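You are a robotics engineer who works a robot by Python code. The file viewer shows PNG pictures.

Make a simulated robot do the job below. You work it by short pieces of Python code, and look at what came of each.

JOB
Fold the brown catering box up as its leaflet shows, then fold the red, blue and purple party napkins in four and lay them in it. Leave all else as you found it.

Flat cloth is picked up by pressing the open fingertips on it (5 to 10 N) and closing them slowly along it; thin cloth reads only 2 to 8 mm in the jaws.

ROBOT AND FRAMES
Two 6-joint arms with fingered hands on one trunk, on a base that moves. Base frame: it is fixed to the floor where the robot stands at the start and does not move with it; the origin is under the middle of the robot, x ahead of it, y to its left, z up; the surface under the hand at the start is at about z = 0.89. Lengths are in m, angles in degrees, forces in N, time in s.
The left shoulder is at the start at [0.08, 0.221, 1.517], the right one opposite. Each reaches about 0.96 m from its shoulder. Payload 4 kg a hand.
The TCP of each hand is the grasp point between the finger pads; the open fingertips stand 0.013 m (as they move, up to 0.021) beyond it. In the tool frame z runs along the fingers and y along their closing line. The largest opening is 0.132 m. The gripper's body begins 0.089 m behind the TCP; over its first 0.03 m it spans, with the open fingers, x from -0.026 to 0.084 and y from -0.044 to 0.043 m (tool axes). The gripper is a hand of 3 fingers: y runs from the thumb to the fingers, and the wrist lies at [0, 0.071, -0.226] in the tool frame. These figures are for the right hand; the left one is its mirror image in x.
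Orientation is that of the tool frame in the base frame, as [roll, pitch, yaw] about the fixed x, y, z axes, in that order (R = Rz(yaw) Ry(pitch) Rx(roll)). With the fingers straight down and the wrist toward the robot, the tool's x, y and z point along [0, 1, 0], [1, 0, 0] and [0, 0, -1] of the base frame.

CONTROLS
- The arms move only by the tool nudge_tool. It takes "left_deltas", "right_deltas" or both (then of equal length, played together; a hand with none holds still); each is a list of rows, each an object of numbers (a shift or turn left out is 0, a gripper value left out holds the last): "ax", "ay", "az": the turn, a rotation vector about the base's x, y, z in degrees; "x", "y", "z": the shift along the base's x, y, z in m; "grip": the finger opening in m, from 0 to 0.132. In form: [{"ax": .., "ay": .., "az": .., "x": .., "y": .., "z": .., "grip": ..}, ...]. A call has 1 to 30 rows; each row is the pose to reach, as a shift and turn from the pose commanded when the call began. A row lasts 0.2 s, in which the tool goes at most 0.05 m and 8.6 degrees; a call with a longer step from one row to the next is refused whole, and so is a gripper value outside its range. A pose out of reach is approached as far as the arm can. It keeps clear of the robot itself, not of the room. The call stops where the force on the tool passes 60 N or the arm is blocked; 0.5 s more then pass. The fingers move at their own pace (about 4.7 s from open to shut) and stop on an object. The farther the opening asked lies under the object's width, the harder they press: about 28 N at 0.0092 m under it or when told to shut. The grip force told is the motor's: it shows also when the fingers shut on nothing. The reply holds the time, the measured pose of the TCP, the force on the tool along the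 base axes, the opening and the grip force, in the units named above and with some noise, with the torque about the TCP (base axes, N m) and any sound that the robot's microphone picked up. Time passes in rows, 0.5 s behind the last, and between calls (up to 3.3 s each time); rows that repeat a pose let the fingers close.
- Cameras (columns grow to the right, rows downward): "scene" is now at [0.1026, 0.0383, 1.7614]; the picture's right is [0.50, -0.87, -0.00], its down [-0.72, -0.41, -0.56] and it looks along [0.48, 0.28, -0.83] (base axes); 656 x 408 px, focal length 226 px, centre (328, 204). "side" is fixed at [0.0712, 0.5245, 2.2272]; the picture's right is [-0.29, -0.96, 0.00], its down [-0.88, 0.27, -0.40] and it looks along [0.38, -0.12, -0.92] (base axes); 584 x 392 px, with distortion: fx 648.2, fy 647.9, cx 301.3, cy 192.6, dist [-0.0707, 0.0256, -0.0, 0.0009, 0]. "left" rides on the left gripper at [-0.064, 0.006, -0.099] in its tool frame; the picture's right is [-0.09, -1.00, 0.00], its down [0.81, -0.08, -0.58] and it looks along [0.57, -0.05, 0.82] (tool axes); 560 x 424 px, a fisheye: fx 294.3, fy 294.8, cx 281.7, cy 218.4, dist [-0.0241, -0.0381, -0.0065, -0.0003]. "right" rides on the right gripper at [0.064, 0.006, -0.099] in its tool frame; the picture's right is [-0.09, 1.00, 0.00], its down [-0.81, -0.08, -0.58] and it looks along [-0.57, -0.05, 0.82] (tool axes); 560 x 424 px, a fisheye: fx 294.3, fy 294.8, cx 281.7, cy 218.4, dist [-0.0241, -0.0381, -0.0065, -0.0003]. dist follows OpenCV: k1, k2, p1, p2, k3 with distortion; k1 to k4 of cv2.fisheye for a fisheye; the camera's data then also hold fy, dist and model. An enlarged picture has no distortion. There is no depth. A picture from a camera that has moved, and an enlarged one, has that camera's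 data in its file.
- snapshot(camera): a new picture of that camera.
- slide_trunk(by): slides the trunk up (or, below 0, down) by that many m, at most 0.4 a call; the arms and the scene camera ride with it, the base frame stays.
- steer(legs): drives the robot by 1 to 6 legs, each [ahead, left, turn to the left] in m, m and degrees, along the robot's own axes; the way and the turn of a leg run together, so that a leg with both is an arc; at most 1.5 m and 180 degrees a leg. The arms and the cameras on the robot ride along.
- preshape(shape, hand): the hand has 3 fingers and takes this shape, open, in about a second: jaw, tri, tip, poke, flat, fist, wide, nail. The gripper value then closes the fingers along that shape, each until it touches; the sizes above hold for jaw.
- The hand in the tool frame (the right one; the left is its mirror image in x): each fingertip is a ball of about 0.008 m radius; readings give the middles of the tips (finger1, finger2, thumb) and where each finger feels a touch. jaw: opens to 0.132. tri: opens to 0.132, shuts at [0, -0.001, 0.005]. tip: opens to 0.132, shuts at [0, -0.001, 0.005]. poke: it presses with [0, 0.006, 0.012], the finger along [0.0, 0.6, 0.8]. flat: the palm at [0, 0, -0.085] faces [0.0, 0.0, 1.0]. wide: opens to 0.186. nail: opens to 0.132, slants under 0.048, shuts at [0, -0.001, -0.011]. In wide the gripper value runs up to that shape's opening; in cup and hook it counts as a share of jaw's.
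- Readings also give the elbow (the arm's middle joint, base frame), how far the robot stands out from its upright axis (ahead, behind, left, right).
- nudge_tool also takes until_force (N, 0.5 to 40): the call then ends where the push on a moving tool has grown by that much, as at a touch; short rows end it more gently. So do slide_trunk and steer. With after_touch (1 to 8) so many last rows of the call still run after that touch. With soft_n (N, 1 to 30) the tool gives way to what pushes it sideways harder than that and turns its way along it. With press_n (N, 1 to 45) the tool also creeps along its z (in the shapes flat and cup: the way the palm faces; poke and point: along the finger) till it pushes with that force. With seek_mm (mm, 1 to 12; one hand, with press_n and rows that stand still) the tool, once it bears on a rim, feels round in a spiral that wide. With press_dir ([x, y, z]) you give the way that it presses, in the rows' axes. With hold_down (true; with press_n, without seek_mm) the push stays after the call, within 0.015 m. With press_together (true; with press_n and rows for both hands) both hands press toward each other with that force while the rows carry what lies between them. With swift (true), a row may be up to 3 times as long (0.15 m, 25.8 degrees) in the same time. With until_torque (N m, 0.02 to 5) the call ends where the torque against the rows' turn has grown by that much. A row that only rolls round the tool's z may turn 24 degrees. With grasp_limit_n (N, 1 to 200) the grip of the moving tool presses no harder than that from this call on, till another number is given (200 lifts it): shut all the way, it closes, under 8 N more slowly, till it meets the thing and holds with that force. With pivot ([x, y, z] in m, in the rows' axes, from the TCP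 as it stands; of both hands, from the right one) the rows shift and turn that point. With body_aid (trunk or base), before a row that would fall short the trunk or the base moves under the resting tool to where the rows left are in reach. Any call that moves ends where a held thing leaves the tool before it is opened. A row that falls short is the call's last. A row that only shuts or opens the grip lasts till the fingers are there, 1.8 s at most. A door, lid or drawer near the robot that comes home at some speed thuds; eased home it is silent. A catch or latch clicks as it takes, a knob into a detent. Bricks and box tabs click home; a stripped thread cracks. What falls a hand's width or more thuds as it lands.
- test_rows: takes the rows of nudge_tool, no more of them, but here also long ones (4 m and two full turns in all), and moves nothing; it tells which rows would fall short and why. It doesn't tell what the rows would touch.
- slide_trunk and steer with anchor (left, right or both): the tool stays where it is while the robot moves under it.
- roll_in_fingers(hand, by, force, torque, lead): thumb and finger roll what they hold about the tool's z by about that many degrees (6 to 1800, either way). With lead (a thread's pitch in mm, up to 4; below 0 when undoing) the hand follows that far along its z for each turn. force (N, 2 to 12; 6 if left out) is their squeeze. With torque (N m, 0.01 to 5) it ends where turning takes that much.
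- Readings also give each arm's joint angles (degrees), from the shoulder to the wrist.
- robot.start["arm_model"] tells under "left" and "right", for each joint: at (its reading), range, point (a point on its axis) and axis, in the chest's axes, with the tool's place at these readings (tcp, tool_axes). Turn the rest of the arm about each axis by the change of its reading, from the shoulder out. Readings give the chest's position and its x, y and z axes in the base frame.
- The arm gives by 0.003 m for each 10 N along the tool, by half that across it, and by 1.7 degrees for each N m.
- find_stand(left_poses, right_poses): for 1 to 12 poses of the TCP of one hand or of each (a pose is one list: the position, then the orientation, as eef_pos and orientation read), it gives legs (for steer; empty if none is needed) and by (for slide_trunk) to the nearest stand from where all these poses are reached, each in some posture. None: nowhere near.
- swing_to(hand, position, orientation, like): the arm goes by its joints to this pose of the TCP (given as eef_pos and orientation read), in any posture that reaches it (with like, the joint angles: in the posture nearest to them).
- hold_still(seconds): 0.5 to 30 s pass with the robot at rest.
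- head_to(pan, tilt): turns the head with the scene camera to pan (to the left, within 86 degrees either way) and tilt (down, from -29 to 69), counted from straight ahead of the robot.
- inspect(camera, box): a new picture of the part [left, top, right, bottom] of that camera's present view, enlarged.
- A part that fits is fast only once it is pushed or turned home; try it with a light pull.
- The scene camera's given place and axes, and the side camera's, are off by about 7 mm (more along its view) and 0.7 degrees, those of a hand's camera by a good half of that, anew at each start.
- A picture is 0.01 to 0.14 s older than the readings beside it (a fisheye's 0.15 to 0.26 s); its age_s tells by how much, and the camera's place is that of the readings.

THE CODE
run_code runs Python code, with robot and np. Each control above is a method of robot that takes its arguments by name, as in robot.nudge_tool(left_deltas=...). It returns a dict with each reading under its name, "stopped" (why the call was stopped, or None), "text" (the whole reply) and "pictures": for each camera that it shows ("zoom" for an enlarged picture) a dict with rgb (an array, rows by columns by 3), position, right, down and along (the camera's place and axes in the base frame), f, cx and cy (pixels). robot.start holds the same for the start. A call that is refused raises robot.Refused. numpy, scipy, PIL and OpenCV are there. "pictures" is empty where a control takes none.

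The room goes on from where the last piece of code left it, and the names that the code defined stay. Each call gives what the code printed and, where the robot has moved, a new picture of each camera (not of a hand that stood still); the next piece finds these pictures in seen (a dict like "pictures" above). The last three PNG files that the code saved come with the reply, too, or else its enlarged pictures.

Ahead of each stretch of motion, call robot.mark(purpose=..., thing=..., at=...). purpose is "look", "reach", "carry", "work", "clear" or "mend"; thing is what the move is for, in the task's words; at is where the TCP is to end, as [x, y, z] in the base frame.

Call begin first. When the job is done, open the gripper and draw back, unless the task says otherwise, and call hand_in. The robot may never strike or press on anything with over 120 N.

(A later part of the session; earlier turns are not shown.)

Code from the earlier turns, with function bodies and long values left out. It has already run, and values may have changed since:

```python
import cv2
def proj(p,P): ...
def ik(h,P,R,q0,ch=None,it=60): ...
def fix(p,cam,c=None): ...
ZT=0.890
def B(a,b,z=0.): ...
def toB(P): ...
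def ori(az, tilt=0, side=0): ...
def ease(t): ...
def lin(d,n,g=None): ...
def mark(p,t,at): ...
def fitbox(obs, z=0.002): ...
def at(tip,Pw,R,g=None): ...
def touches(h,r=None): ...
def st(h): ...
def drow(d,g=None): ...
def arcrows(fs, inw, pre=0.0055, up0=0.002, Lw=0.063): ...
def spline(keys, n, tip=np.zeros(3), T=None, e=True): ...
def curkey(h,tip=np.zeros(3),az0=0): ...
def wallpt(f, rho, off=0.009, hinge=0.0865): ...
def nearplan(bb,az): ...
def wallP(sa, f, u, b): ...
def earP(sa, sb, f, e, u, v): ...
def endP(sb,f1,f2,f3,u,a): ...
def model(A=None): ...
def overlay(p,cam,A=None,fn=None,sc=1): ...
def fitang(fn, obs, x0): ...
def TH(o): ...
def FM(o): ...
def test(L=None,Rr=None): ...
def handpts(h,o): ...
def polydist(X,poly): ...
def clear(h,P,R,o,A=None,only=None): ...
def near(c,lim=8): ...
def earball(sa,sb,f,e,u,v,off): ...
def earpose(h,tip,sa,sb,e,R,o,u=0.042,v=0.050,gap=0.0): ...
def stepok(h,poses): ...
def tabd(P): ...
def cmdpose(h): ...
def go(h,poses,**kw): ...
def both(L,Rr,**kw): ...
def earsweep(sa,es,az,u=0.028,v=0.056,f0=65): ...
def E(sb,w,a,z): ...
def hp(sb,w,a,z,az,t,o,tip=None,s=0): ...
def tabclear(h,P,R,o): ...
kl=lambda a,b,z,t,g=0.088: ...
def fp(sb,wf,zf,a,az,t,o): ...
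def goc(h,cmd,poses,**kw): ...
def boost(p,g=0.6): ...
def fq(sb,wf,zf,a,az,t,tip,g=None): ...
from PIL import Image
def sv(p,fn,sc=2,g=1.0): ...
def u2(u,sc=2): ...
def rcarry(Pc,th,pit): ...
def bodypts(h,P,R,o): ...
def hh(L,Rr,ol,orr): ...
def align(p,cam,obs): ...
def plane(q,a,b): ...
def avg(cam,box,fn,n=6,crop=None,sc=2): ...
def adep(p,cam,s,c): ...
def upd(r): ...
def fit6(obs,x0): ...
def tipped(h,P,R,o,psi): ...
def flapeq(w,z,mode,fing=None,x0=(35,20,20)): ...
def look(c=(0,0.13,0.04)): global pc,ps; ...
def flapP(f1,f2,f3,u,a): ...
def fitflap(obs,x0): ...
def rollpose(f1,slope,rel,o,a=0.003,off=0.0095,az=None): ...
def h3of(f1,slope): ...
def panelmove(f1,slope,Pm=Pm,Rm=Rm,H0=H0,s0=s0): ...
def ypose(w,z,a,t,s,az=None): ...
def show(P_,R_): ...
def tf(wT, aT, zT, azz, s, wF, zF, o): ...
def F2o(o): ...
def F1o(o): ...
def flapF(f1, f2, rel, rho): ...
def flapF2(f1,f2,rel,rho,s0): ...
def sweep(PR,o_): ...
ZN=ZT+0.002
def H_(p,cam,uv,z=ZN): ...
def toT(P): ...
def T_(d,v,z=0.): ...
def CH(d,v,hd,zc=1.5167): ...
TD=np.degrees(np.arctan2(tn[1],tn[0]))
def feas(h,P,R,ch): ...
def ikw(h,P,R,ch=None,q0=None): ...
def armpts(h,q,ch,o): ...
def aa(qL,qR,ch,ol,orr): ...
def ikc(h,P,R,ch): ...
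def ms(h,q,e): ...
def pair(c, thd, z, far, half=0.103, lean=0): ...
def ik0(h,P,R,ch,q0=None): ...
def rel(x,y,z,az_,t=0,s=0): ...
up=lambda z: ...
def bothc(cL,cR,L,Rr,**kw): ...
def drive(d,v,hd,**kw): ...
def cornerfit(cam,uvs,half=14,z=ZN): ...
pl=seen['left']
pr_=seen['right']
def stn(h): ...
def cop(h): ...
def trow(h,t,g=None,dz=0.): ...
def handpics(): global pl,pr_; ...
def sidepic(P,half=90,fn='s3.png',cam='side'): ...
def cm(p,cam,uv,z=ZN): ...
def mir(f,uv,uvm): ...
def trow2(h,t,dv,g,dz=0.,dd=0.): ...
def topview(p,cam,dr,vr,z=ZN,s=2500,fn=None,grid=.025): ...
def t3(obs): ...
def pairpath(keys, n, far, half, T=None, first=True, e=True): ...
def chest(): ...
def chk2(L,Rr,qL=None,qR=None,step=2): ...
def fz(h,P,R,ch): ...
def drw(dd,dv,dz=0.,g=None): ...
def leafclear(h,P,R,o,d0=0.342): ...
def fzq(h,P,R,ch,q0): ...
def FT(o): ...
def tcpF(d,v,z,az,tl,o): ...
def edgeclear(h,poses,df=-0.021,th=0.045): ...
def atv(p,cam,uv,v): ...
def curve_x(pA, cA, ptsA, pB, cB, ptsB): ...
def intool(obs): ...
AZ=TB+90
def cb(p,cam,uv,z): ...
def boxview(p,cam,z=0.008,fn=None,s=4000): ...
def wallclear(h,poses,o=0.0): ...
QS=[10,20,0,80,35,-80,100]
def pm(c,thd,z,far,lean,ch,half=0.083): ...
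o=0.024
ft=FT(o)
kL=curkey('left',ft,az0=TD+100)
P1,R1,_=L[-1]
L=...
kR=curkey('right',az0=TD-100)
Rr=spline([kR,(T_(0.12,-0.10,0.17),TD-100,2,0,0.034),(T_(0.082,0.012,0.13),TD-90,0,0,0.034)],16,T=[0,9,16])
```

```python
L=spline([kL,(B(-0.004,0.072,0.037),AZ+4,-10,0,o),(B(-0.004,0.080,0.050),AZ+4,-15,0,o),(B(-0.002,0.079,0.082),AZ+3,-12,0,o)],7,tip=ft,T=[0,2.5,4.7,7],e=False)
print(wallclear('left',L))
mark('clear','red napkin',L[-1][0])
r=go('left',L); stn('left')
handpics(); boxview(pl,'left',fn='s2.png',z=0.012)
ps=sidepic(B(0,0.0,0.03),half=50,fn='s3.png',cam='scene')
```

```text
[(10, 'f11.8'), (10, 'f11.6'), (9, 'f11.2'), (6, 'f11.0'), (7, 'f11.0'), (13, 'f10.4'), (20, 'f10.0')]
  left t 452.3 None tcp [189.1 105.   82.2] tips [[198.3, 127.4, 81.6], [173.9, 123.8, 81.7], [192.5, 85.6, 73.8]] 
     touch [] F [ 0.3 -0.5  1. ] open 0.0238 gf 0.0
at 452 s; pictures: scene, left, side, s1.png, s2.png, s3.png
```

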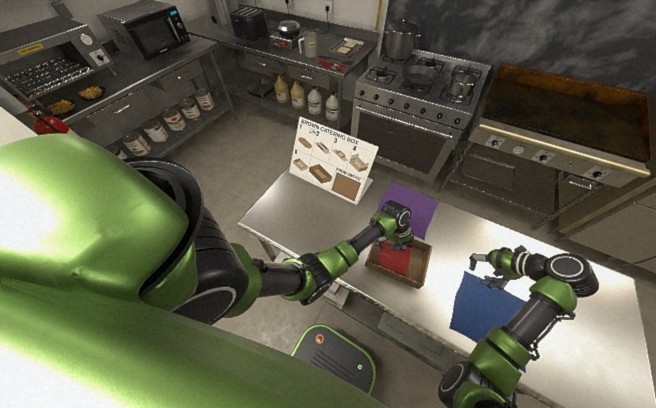

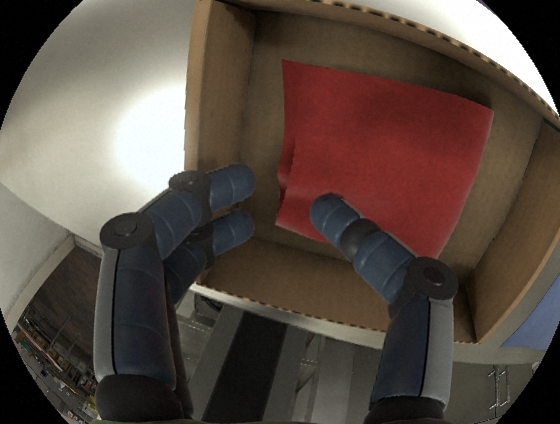

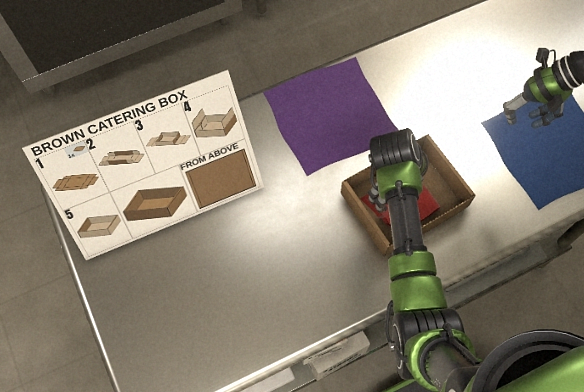

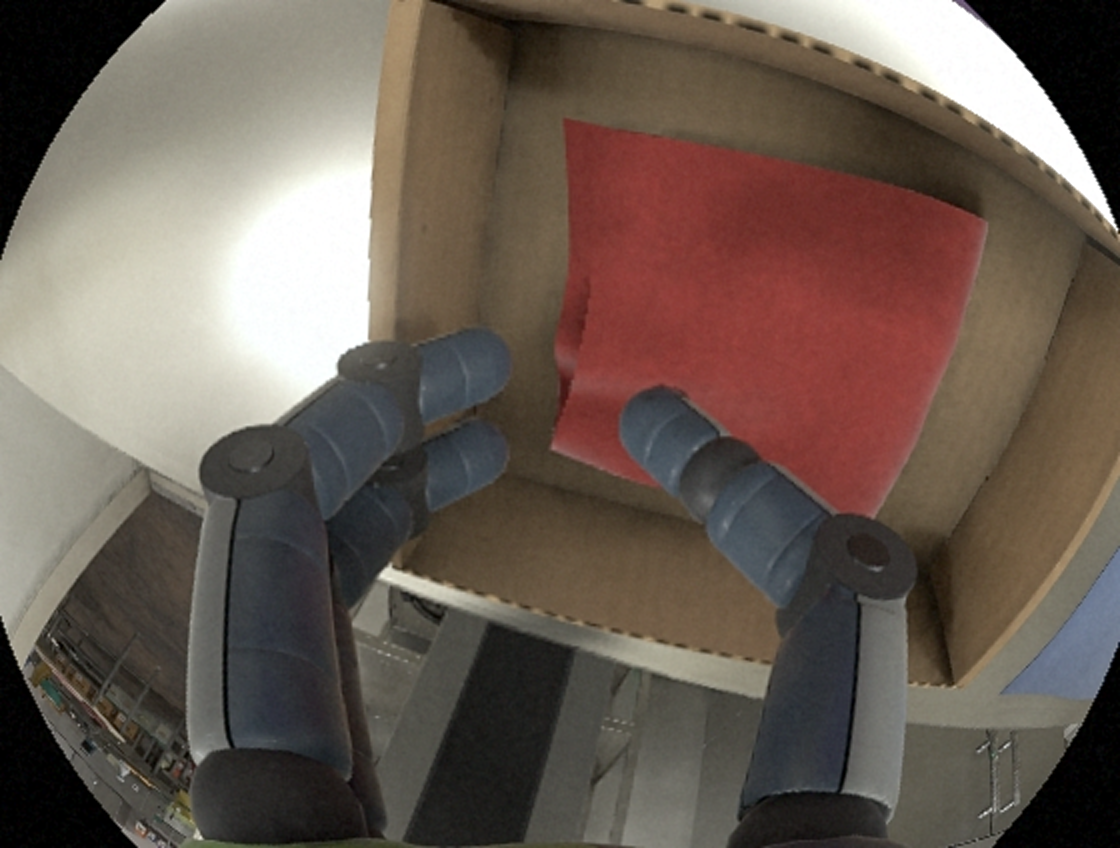

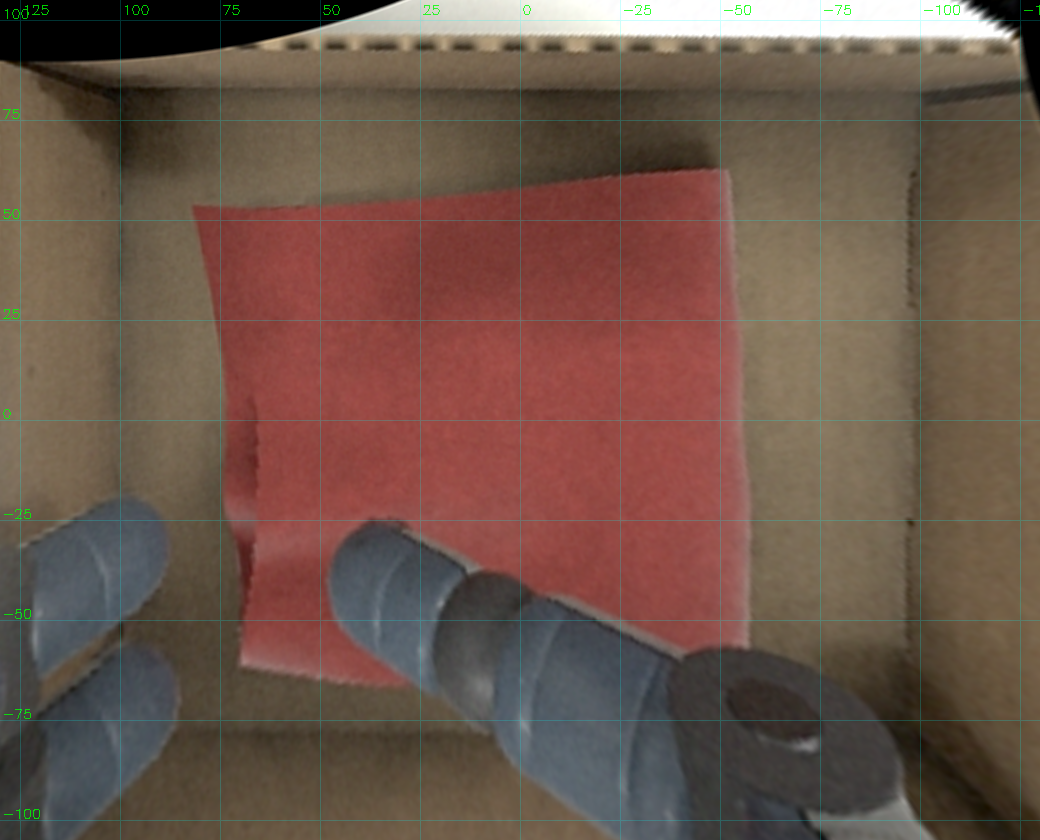

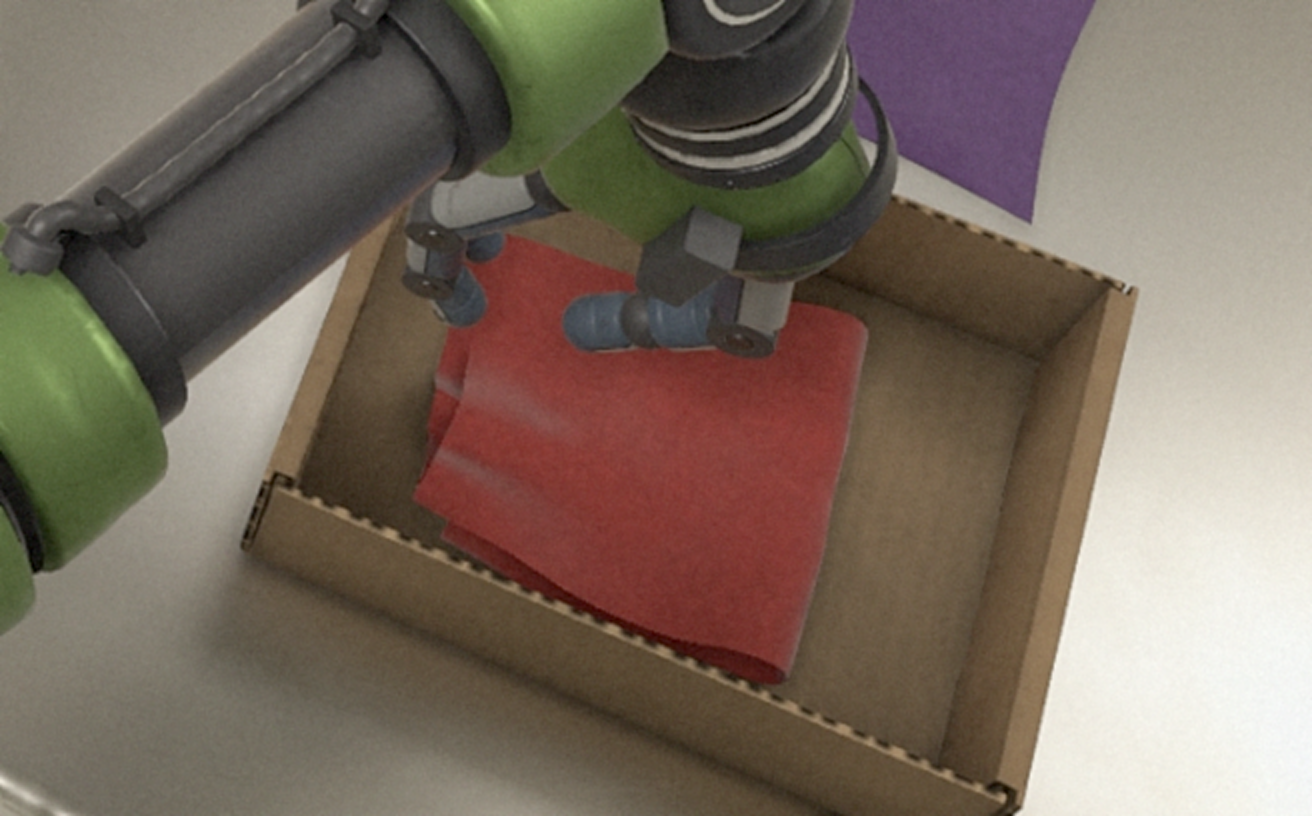

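```python
kL=curkey('left',az0=TD+100); kR=curkey('right',az0=TD-100)
L=spline([kL,(T_(0.21,0.075,0.122),AZ-1,-6,0,0.034),(T_(0.248,0.012,0.13),TD+90,0,0,0.034)],10,T=[0,4,10])
Rr=spline([kR,(T_(0.115,-0.10,0.17),TD-100,2,0,0.034),(T_(0.082,0.012,0.13),TD-90,0,0,0.034)],10,T=[0,5,10])
print(test(L,Rr),stepok('left',L),stepok('right',Rr)); chk2(L,Rr,step=1)
mark('reach','blue napkin',T_(0.248,-0.342,0.064))
r=both(L,Rr)
r=drive(-0.352,-0.272,8.5)
r=upd(robot.slide_trunk(by=-0.066)); stn('left'); stn('right'); print(r['chest position'])
handpics()
ps=sidepic(T_(0.165,-0.342,0.01),half=70,fn='s3.png',cam='scene')
```

```text
left max step [0.015 2.094] 10
right max step [0.03  2.677] 10
True True True
left bad [] min margin 33.8 end [-23.  31.  60.  38. -76. 108.]
right bad [] min margin 10.9 end [-13.  -2. 105.  39. -92. 108.]
[(166, 'ball', 'th2.0'), (148, 'palm', 'th2.0'), (126, 'palm', 'th2.0'), (107, 'palm', 'th2.0'), (95, 'palm', 'th2.0'), (89, 'palm', 'cam'), (60, 'palm', 'cam'), (45, 'palm', 'cam'), (43, 'palm', 'cam'), (45, 'ball', 'cam')]
leg [ 0.003 -0.357] 0.0
t 457.5 None at [-0.3515 -0.2761  0.    ] 8.5
  left t 458.8 None tcp [ 250.1 -346.9   64.3] tips [[262.7, -322.8, 59.4], [237.5, -321.7, 59.9], [250.2, -372.8, 60.2]] 
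     touch [] F [ 1.  -0.6  1.4] open 0.0333 gf 0.1
  right t 458.8 None tcp [  83.5 -347.    65.8] tips [[95.9, -371.7, 61.1], [71.6, -372.2, 61.2], [83.0, -320.9, 61.8]] 
     touch [] F [ 0.6 -0.4  0.3] open 0.0342 gf 0.1
[0.0555, -0.2723, 1.5168]
at 459 s; pictures: scene, right, left, side, s1.png, s2.png, s3.png
```

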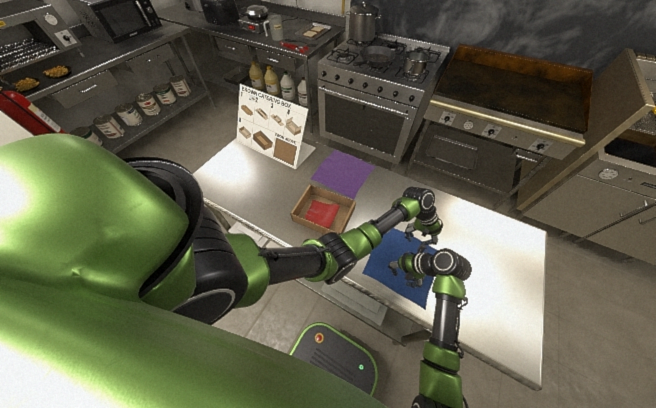

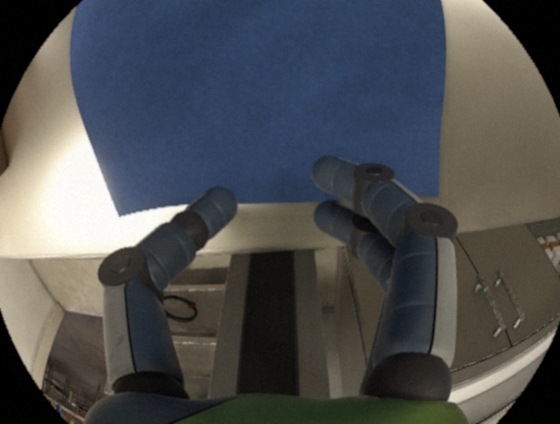

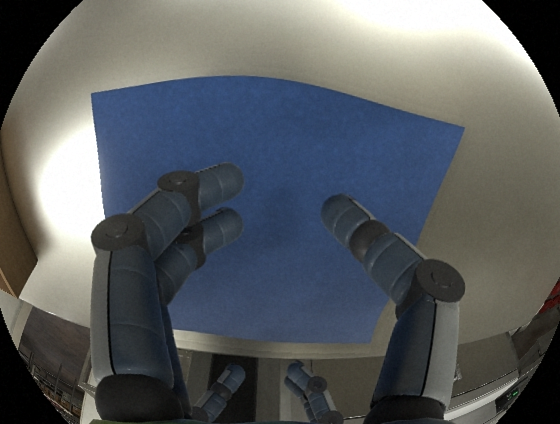

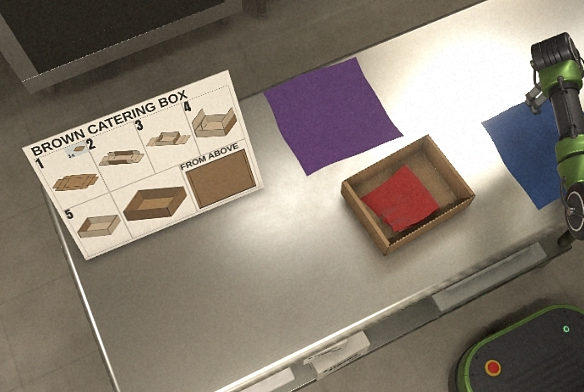

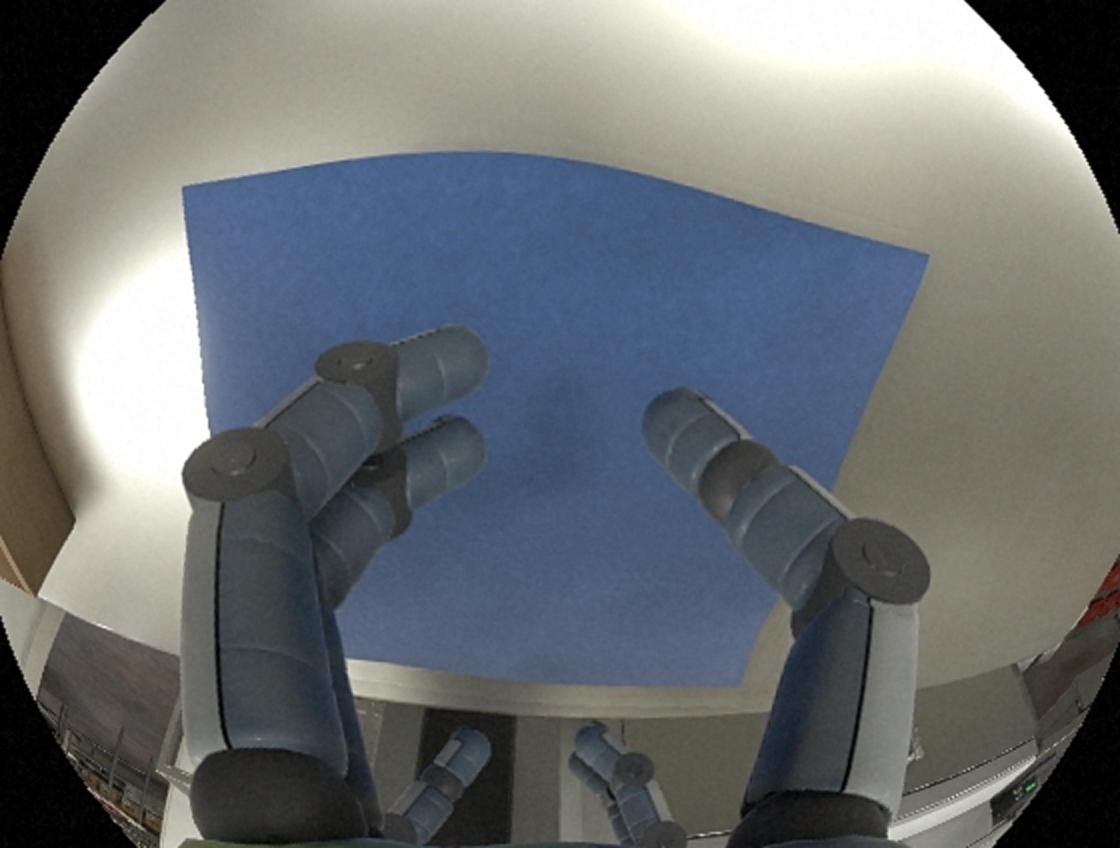

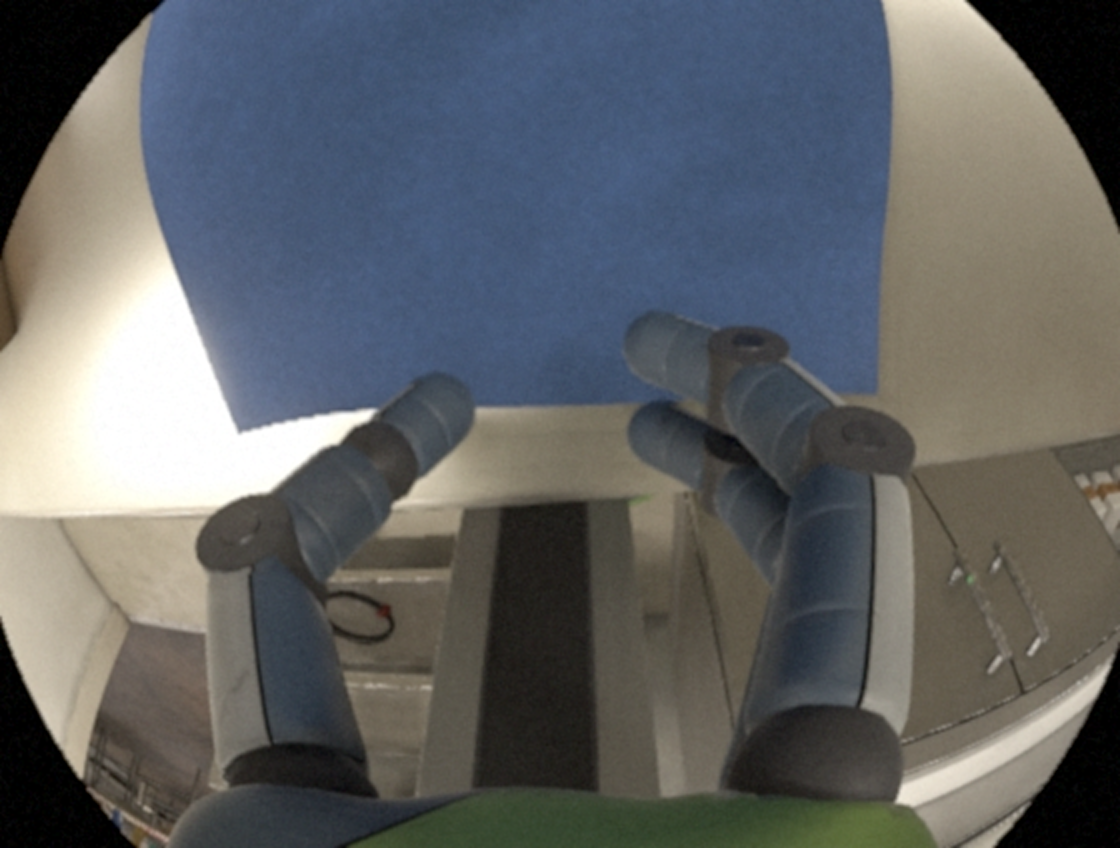

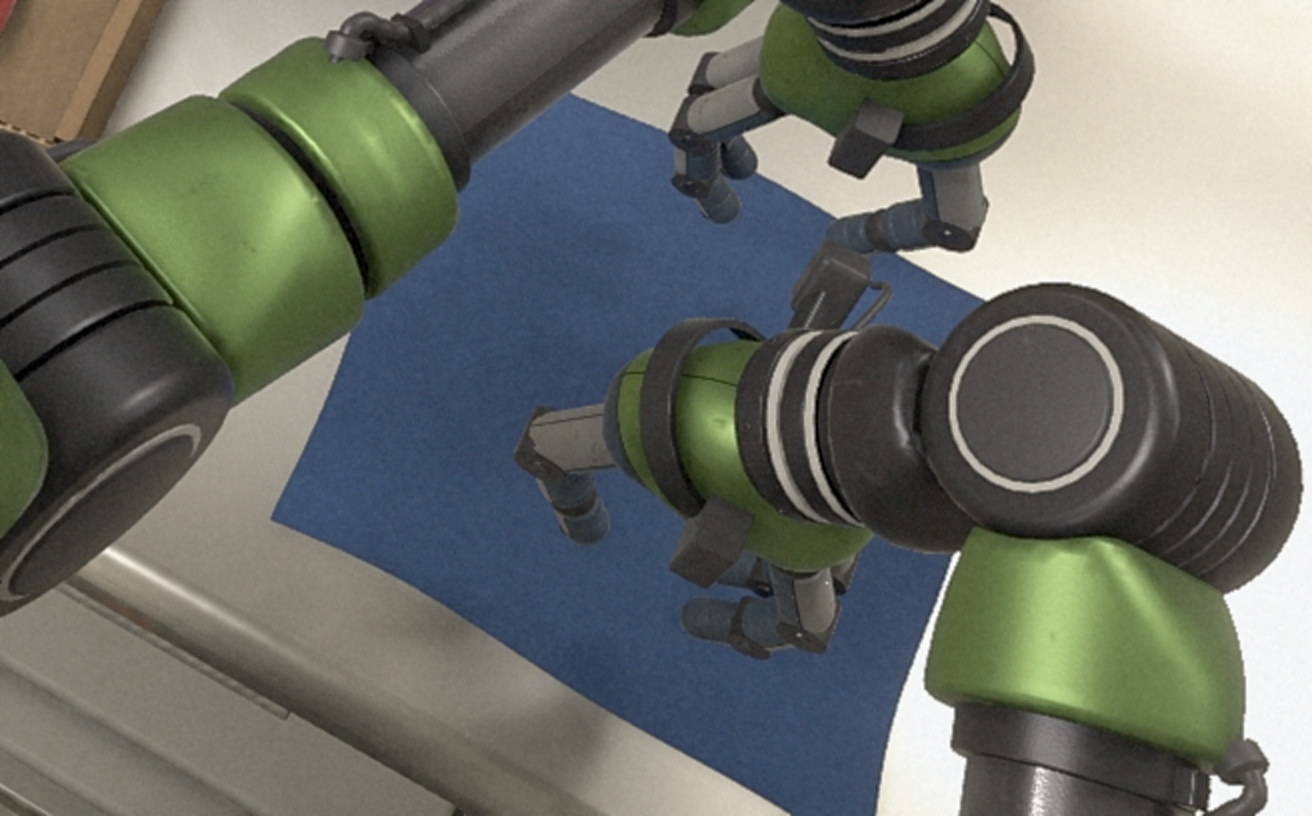

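```python
def edges(p,cam,col,rows,c,z=ZN,half=0.16,axis='v'):
    # find the cloth's two edges along v at the given d rows (or along d at v rows)
    q=fix(p,cam); im=p['rgb'].astype(np.float32); out=[]
    for x in rows:
        t=np.arange(-half,half,0.0002)+c
        P=np.array([T_(x,u,z-ZT) if axis=='v' else T_(u,x,z-ZT) for u in t]); uv=proj(q,P).astype(np.float32)
        s=cv2.remap(im,uv[None,:,0],uv[None,:,1],cv2.INTER_LINEAR)[0]; f=(s[:,2]-s[:,1])/(s.sum(1)+1) if col=='purple' else (s[:,2]-s[:,0])/(s.sum(1)+1)
        f=np.convolve(f,np.ones(5)/5,'same'); m=f>(0.06 if col=='purple' else 0.12); idx=np.where(m)[0]
        if len(idx): out.append((round(x*1000),round(t[idx[0]]*1000,1),round(t[idx[-1]]*1000,1),round(500*(t[idx[0]]+t[idx[-1]]),1),round(1000*(t[idx[-1]]-t[idx[0]]),1)))
    return out
for e in edges(pl,'left','blue',[0.2,0.22,0.235,0.25,0.265,0.28],-0.342,half=0.135): print('L',[float(x) for x in e])
for e in edges(pr_,'right','blue',[0.055,0.07,0.082,0.095,0.11,0.14,0.17],-0.342,half=0.135): print('R',[float(x) for x in e])
topview(pl,'left',(0.02,0.32),(-0.49,-0.19),fn='s1.png',s=3000);
topview(pr_,'right',(0.0,0.3),(-0.49,-0.19),fn='s2.png',s=3000);
topview(ps,'scene',(-0.1,0.32),(-0.49,-0.10),fn='s3.png',s=2400);
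```

```text
L [200.0, -457.6, -216.6, -337.1, 241.0]
L [220.0, -458.0, -221.4, -339.7, 236.6]
L [235.0, -458.8, -224.8, -341.8, 234.0]
L [250.0, -460.4, -222.8, -341.6, 237.6]
L [265.0, -462.4, -221.0, -341.7, 241.4]
L [280.0, -464.6, -220.4, -342.5, 244.2]
R [55.0, -462.8, -229.8, -346.3, 233.0]
R [70.0, -460.6, -229.6, -345.1, 231.0]
R [82.0, -459.2, -229.8, -344.5, 229.4]
R [95.0, -458.4, -228.8, -343.6, 229.6]
R [110.0, -458.6, -219.8, -339.2, 238.8]
R [140.0, -459.8, -213.0, -336.4, 246.8]
R [170.0, -460.4, -211.6, -336.0, 248.8]
at 459 s; pictures: s1.png, s2.png, s3.png
```

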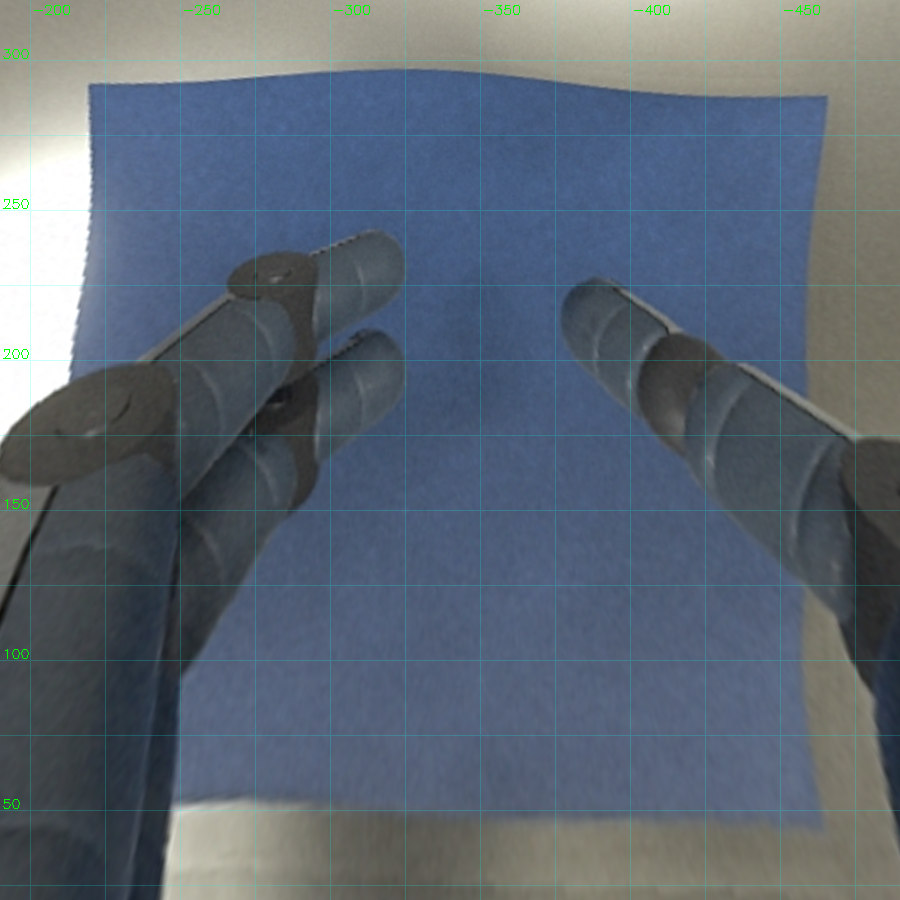

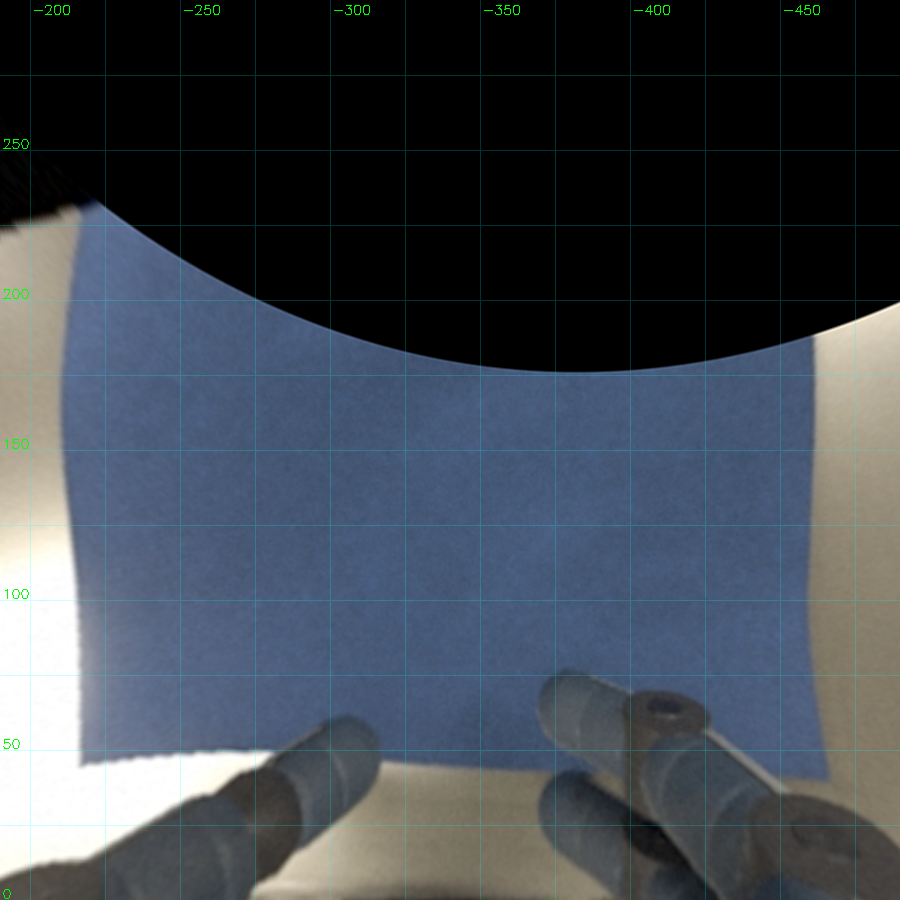

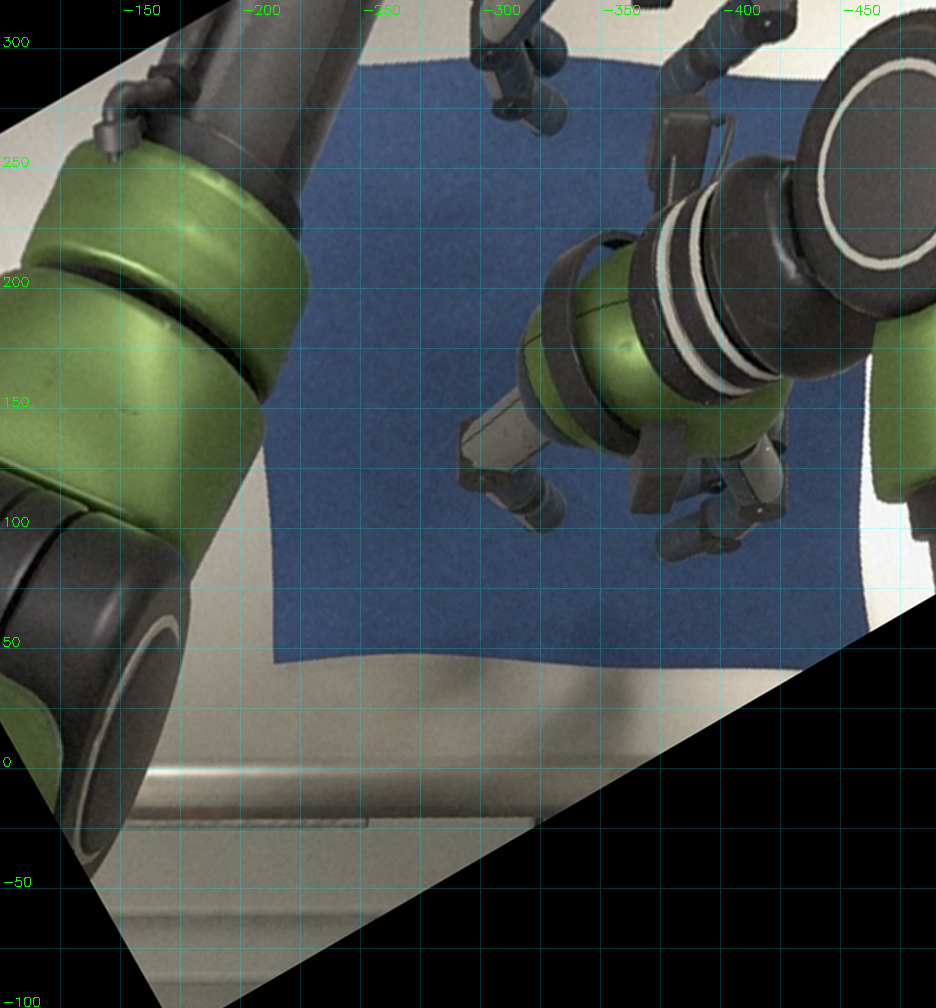

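```python
kL=curkey('left',az0=TD+90); kR=curkey('right',az0=TD-90)
tL=T_(0.2535,-0.3406,0.0168); tR=T_(0.0875,-0.3378,0.0168)
L=spline([kL,(tL+up(0.015),TD+89,-0.4,0,0.034),(tL,TD+89,-0.5,0,0.034)],6)
Rr=spline([kR,(tR+up(0.015),TD-91,-0.4,0,0.034),(tR,TD-91,-0.5,0,0.034)],6)
print(test(L,Rr)); chk2(L,Rr)
mark('reach','blue napkin',tL)
r=both(L,Rr); stn('left'); stn('right')
BASE={h:(np.array(r[h+'_ft_force']),np.array(r[h+'_moment'])) for h in ('left','right')}
mark('work','blue napkin',tL-up(0.003))
r=upd(robot.nudge_tool(left_deltas=[dict(z=0.0)]*7,right_deltas=[dict(z=0.0)]*7,press_n=7))
for h in ('left','right'): stn(h); cop(h); print(curkey(h)[1:4])
handpics()
topview(pl,'left',(0.02,0.32),(-0.49,-0.19),fn='s1.png',s=3000);
topview(pr_,'right',(0.0,0.3),(-0.49,-0.19),fn='s2.png',s=3000);
```

```text
True
left bad [] min margin 39.6 end [-22.  33.  47.  39. -70. 101.]
right bad [] min margin 24.2 end [-15.  -1.  96.  38. -84. 105.]
[(45, 'ball', 'cam'), (45, 'ball', 'cam'), (45, 'ball', 'cam')]
  left t 460.4 None tcp [ 253.2 -340.7   16.7] tips [[266.1, -316.8, 12.1], [241.0, -315.2, 12.6], [252.8, -366.5, 12.3]] 
     touch [] F [ 0.2 -0.6  1.5] open 0.0333 gf 0.0
  right t 460.4 None tcp [  87.4 -337.9   15.8] tips [[99.6, -362.8, 11.3], [75.3, -363.0, 11.4], [87.2, -311.8, 11.6]] 
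     touch [] F [ 0.4 -0.5  0.2] open 0.0342 gf 0.0
  left t 462.4 None tcp [ 253.6 -340.6   14.4] tips [[266.6, -316.7, 9.8], [241.4, -315.2, 10.2], [253.2, -366.5, 10.0]] 
     touch [None, None, [252.2, -367.9, 0.2]] F [-0.5 -0.2  7.4] open 0.0336 gf 0.0
     left F tool [ 0.7  0.5 -5.9] M [0.046 0.036 0.03 ] cop y -8.8 tips [[-0.0125, 0.0241, 0.0049], [0.0127, 0.0252, 0.0044], [-0.0001, -0.0259, 0.0041]]
(np.float64(97.50104723530043), np.float64(-0.5999990861145612), np.float64(-0.10000548335296865))
  right t 462.4 None tcp [  88.3 -337.7   14.8] tips [[100.4, -362.6, 10.3], [76.1, -362.8, 10.2], [88.1, -311.6, 10.7]] 
     touch [] F [-0.3 -1.4  8.3] open 0.0328 gf 0.0
     right F tool [-0.7  0.9 -8.1] M [0.014 0.042 0.   ] cop y -3.3 tips [[0.0125, 0.0247, 0.0047], [-0.0118, 0.0253, 0.0046], [-0.0006, -0.0261, 0.004]]
(np.float64(-82.20104719701943), np.float64(-0.19999725843834512), np.float64(0.3000018276803927))
at 462 s; pictures: scene, right, left, side, s1.png, s2.png
```

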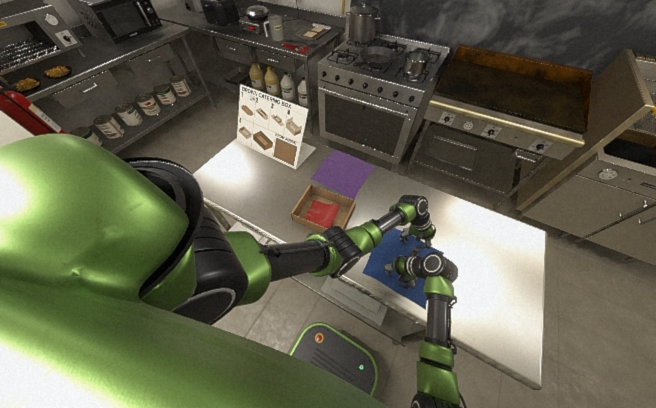

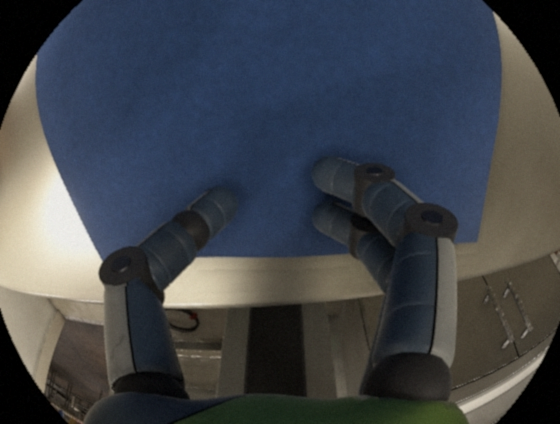

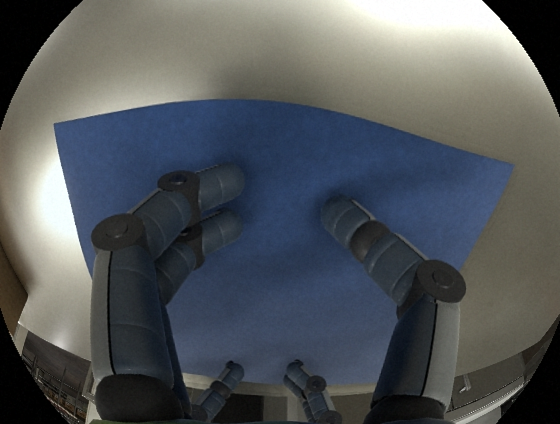

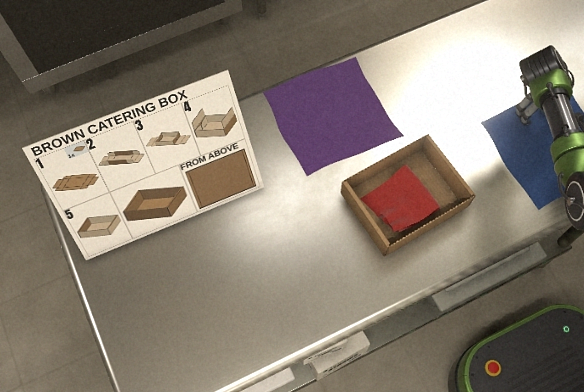

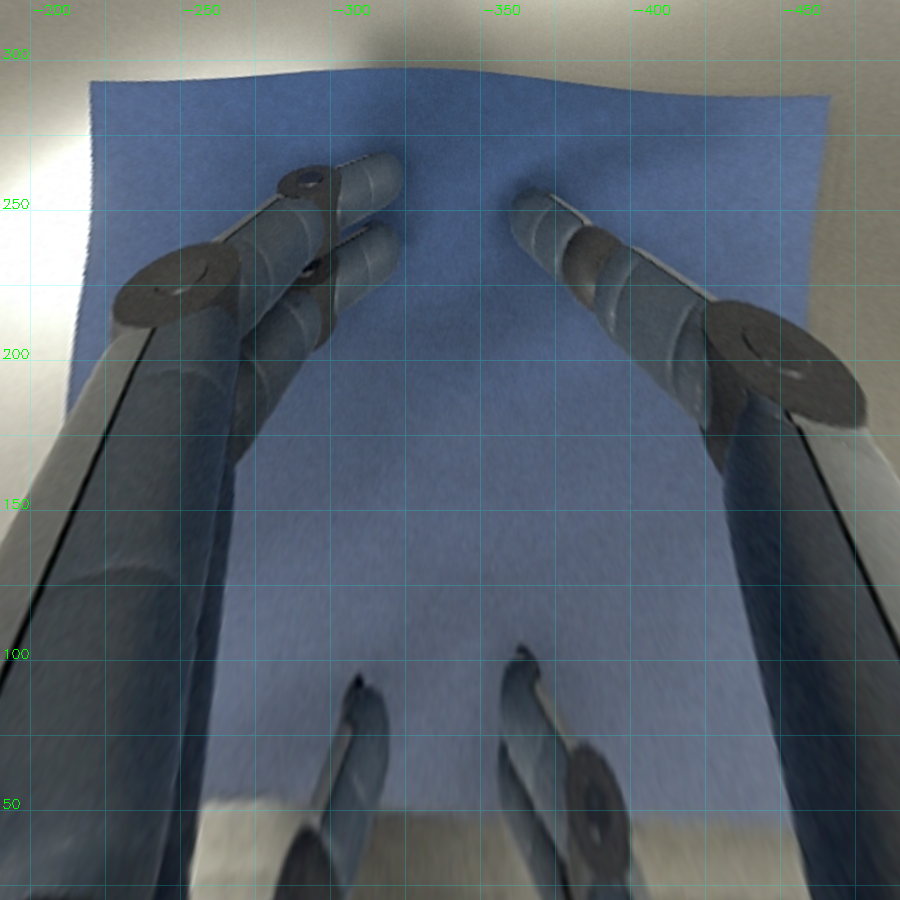

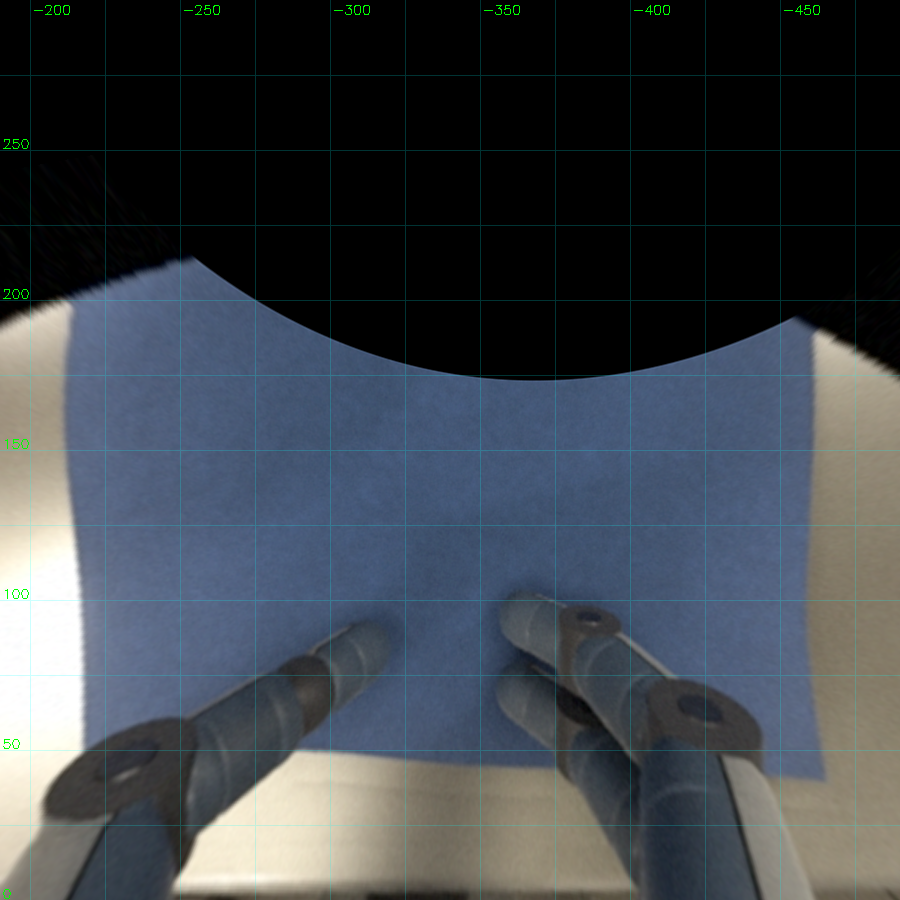

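```python
G=(0.030,0.026,0.022,0.018,0.014,0.010,0.006,0.0)
r=upd(robot.nudge_tool(left_deltas=[dict(z=0.0,grip=g) for g in G],right_deltas=[dict(z=0.0,grip=g) for g in G],press_n=7,grasp_limit_n=12))
for h in ('left','right'): stn(h); cop(h)
handpics()
im1=topview(pl,'left',(0.02,0.32),(-0.49,-0.19),s=2000); im2=topview(pr_,'right',(0.02,0.32),(-0.49,-0.19),s=2000); Image.fromarray(np.hstack([im1,im2])).save('s3.png')
```

```text
left t 466.3 None tcp [ 253.2 -341.1   11.9] tips [[265.7, -334.1, 8.5], [241.6, -332.7, 9.3], [253.1, -347.9, 10.7]] 
     touch [] F [ 0.1 -1.1  5.7] open 0.0084 gf 12.2
     left F tool [ 0.1 -0.5 -4.2] M [0.027 0.104 0.021] cop y -4.9 tips [[-0.0123, 0.0072, 0.0035], [0.0118, 0.0081, 0.0027], [0.0, -0.0068, 0.0011]]
  right t 466.3 None tcp [  88.1 -337.8   12.3] tips [[100.3, -345.6, 9.6], [76.5, -345.7, 10.3], [87.3, -330.3, 10.0]] 
     touch [] F [ 0.7 -0.5  6.7] open 0.0084 gf 11.7
     right F tool [ 0.3  0.1 -6.5] M [-0.122  0.003  0.01 ] cop y 18.5 tips [[0.0123, 0.0077, 0.0028], [-0.0115, 0.0081, 0.002], [-0.0009, -0.0075, 0.0022]]
at 466 s; pictures: scene, right, left, side, s1.png, s2.png, s3.png
```

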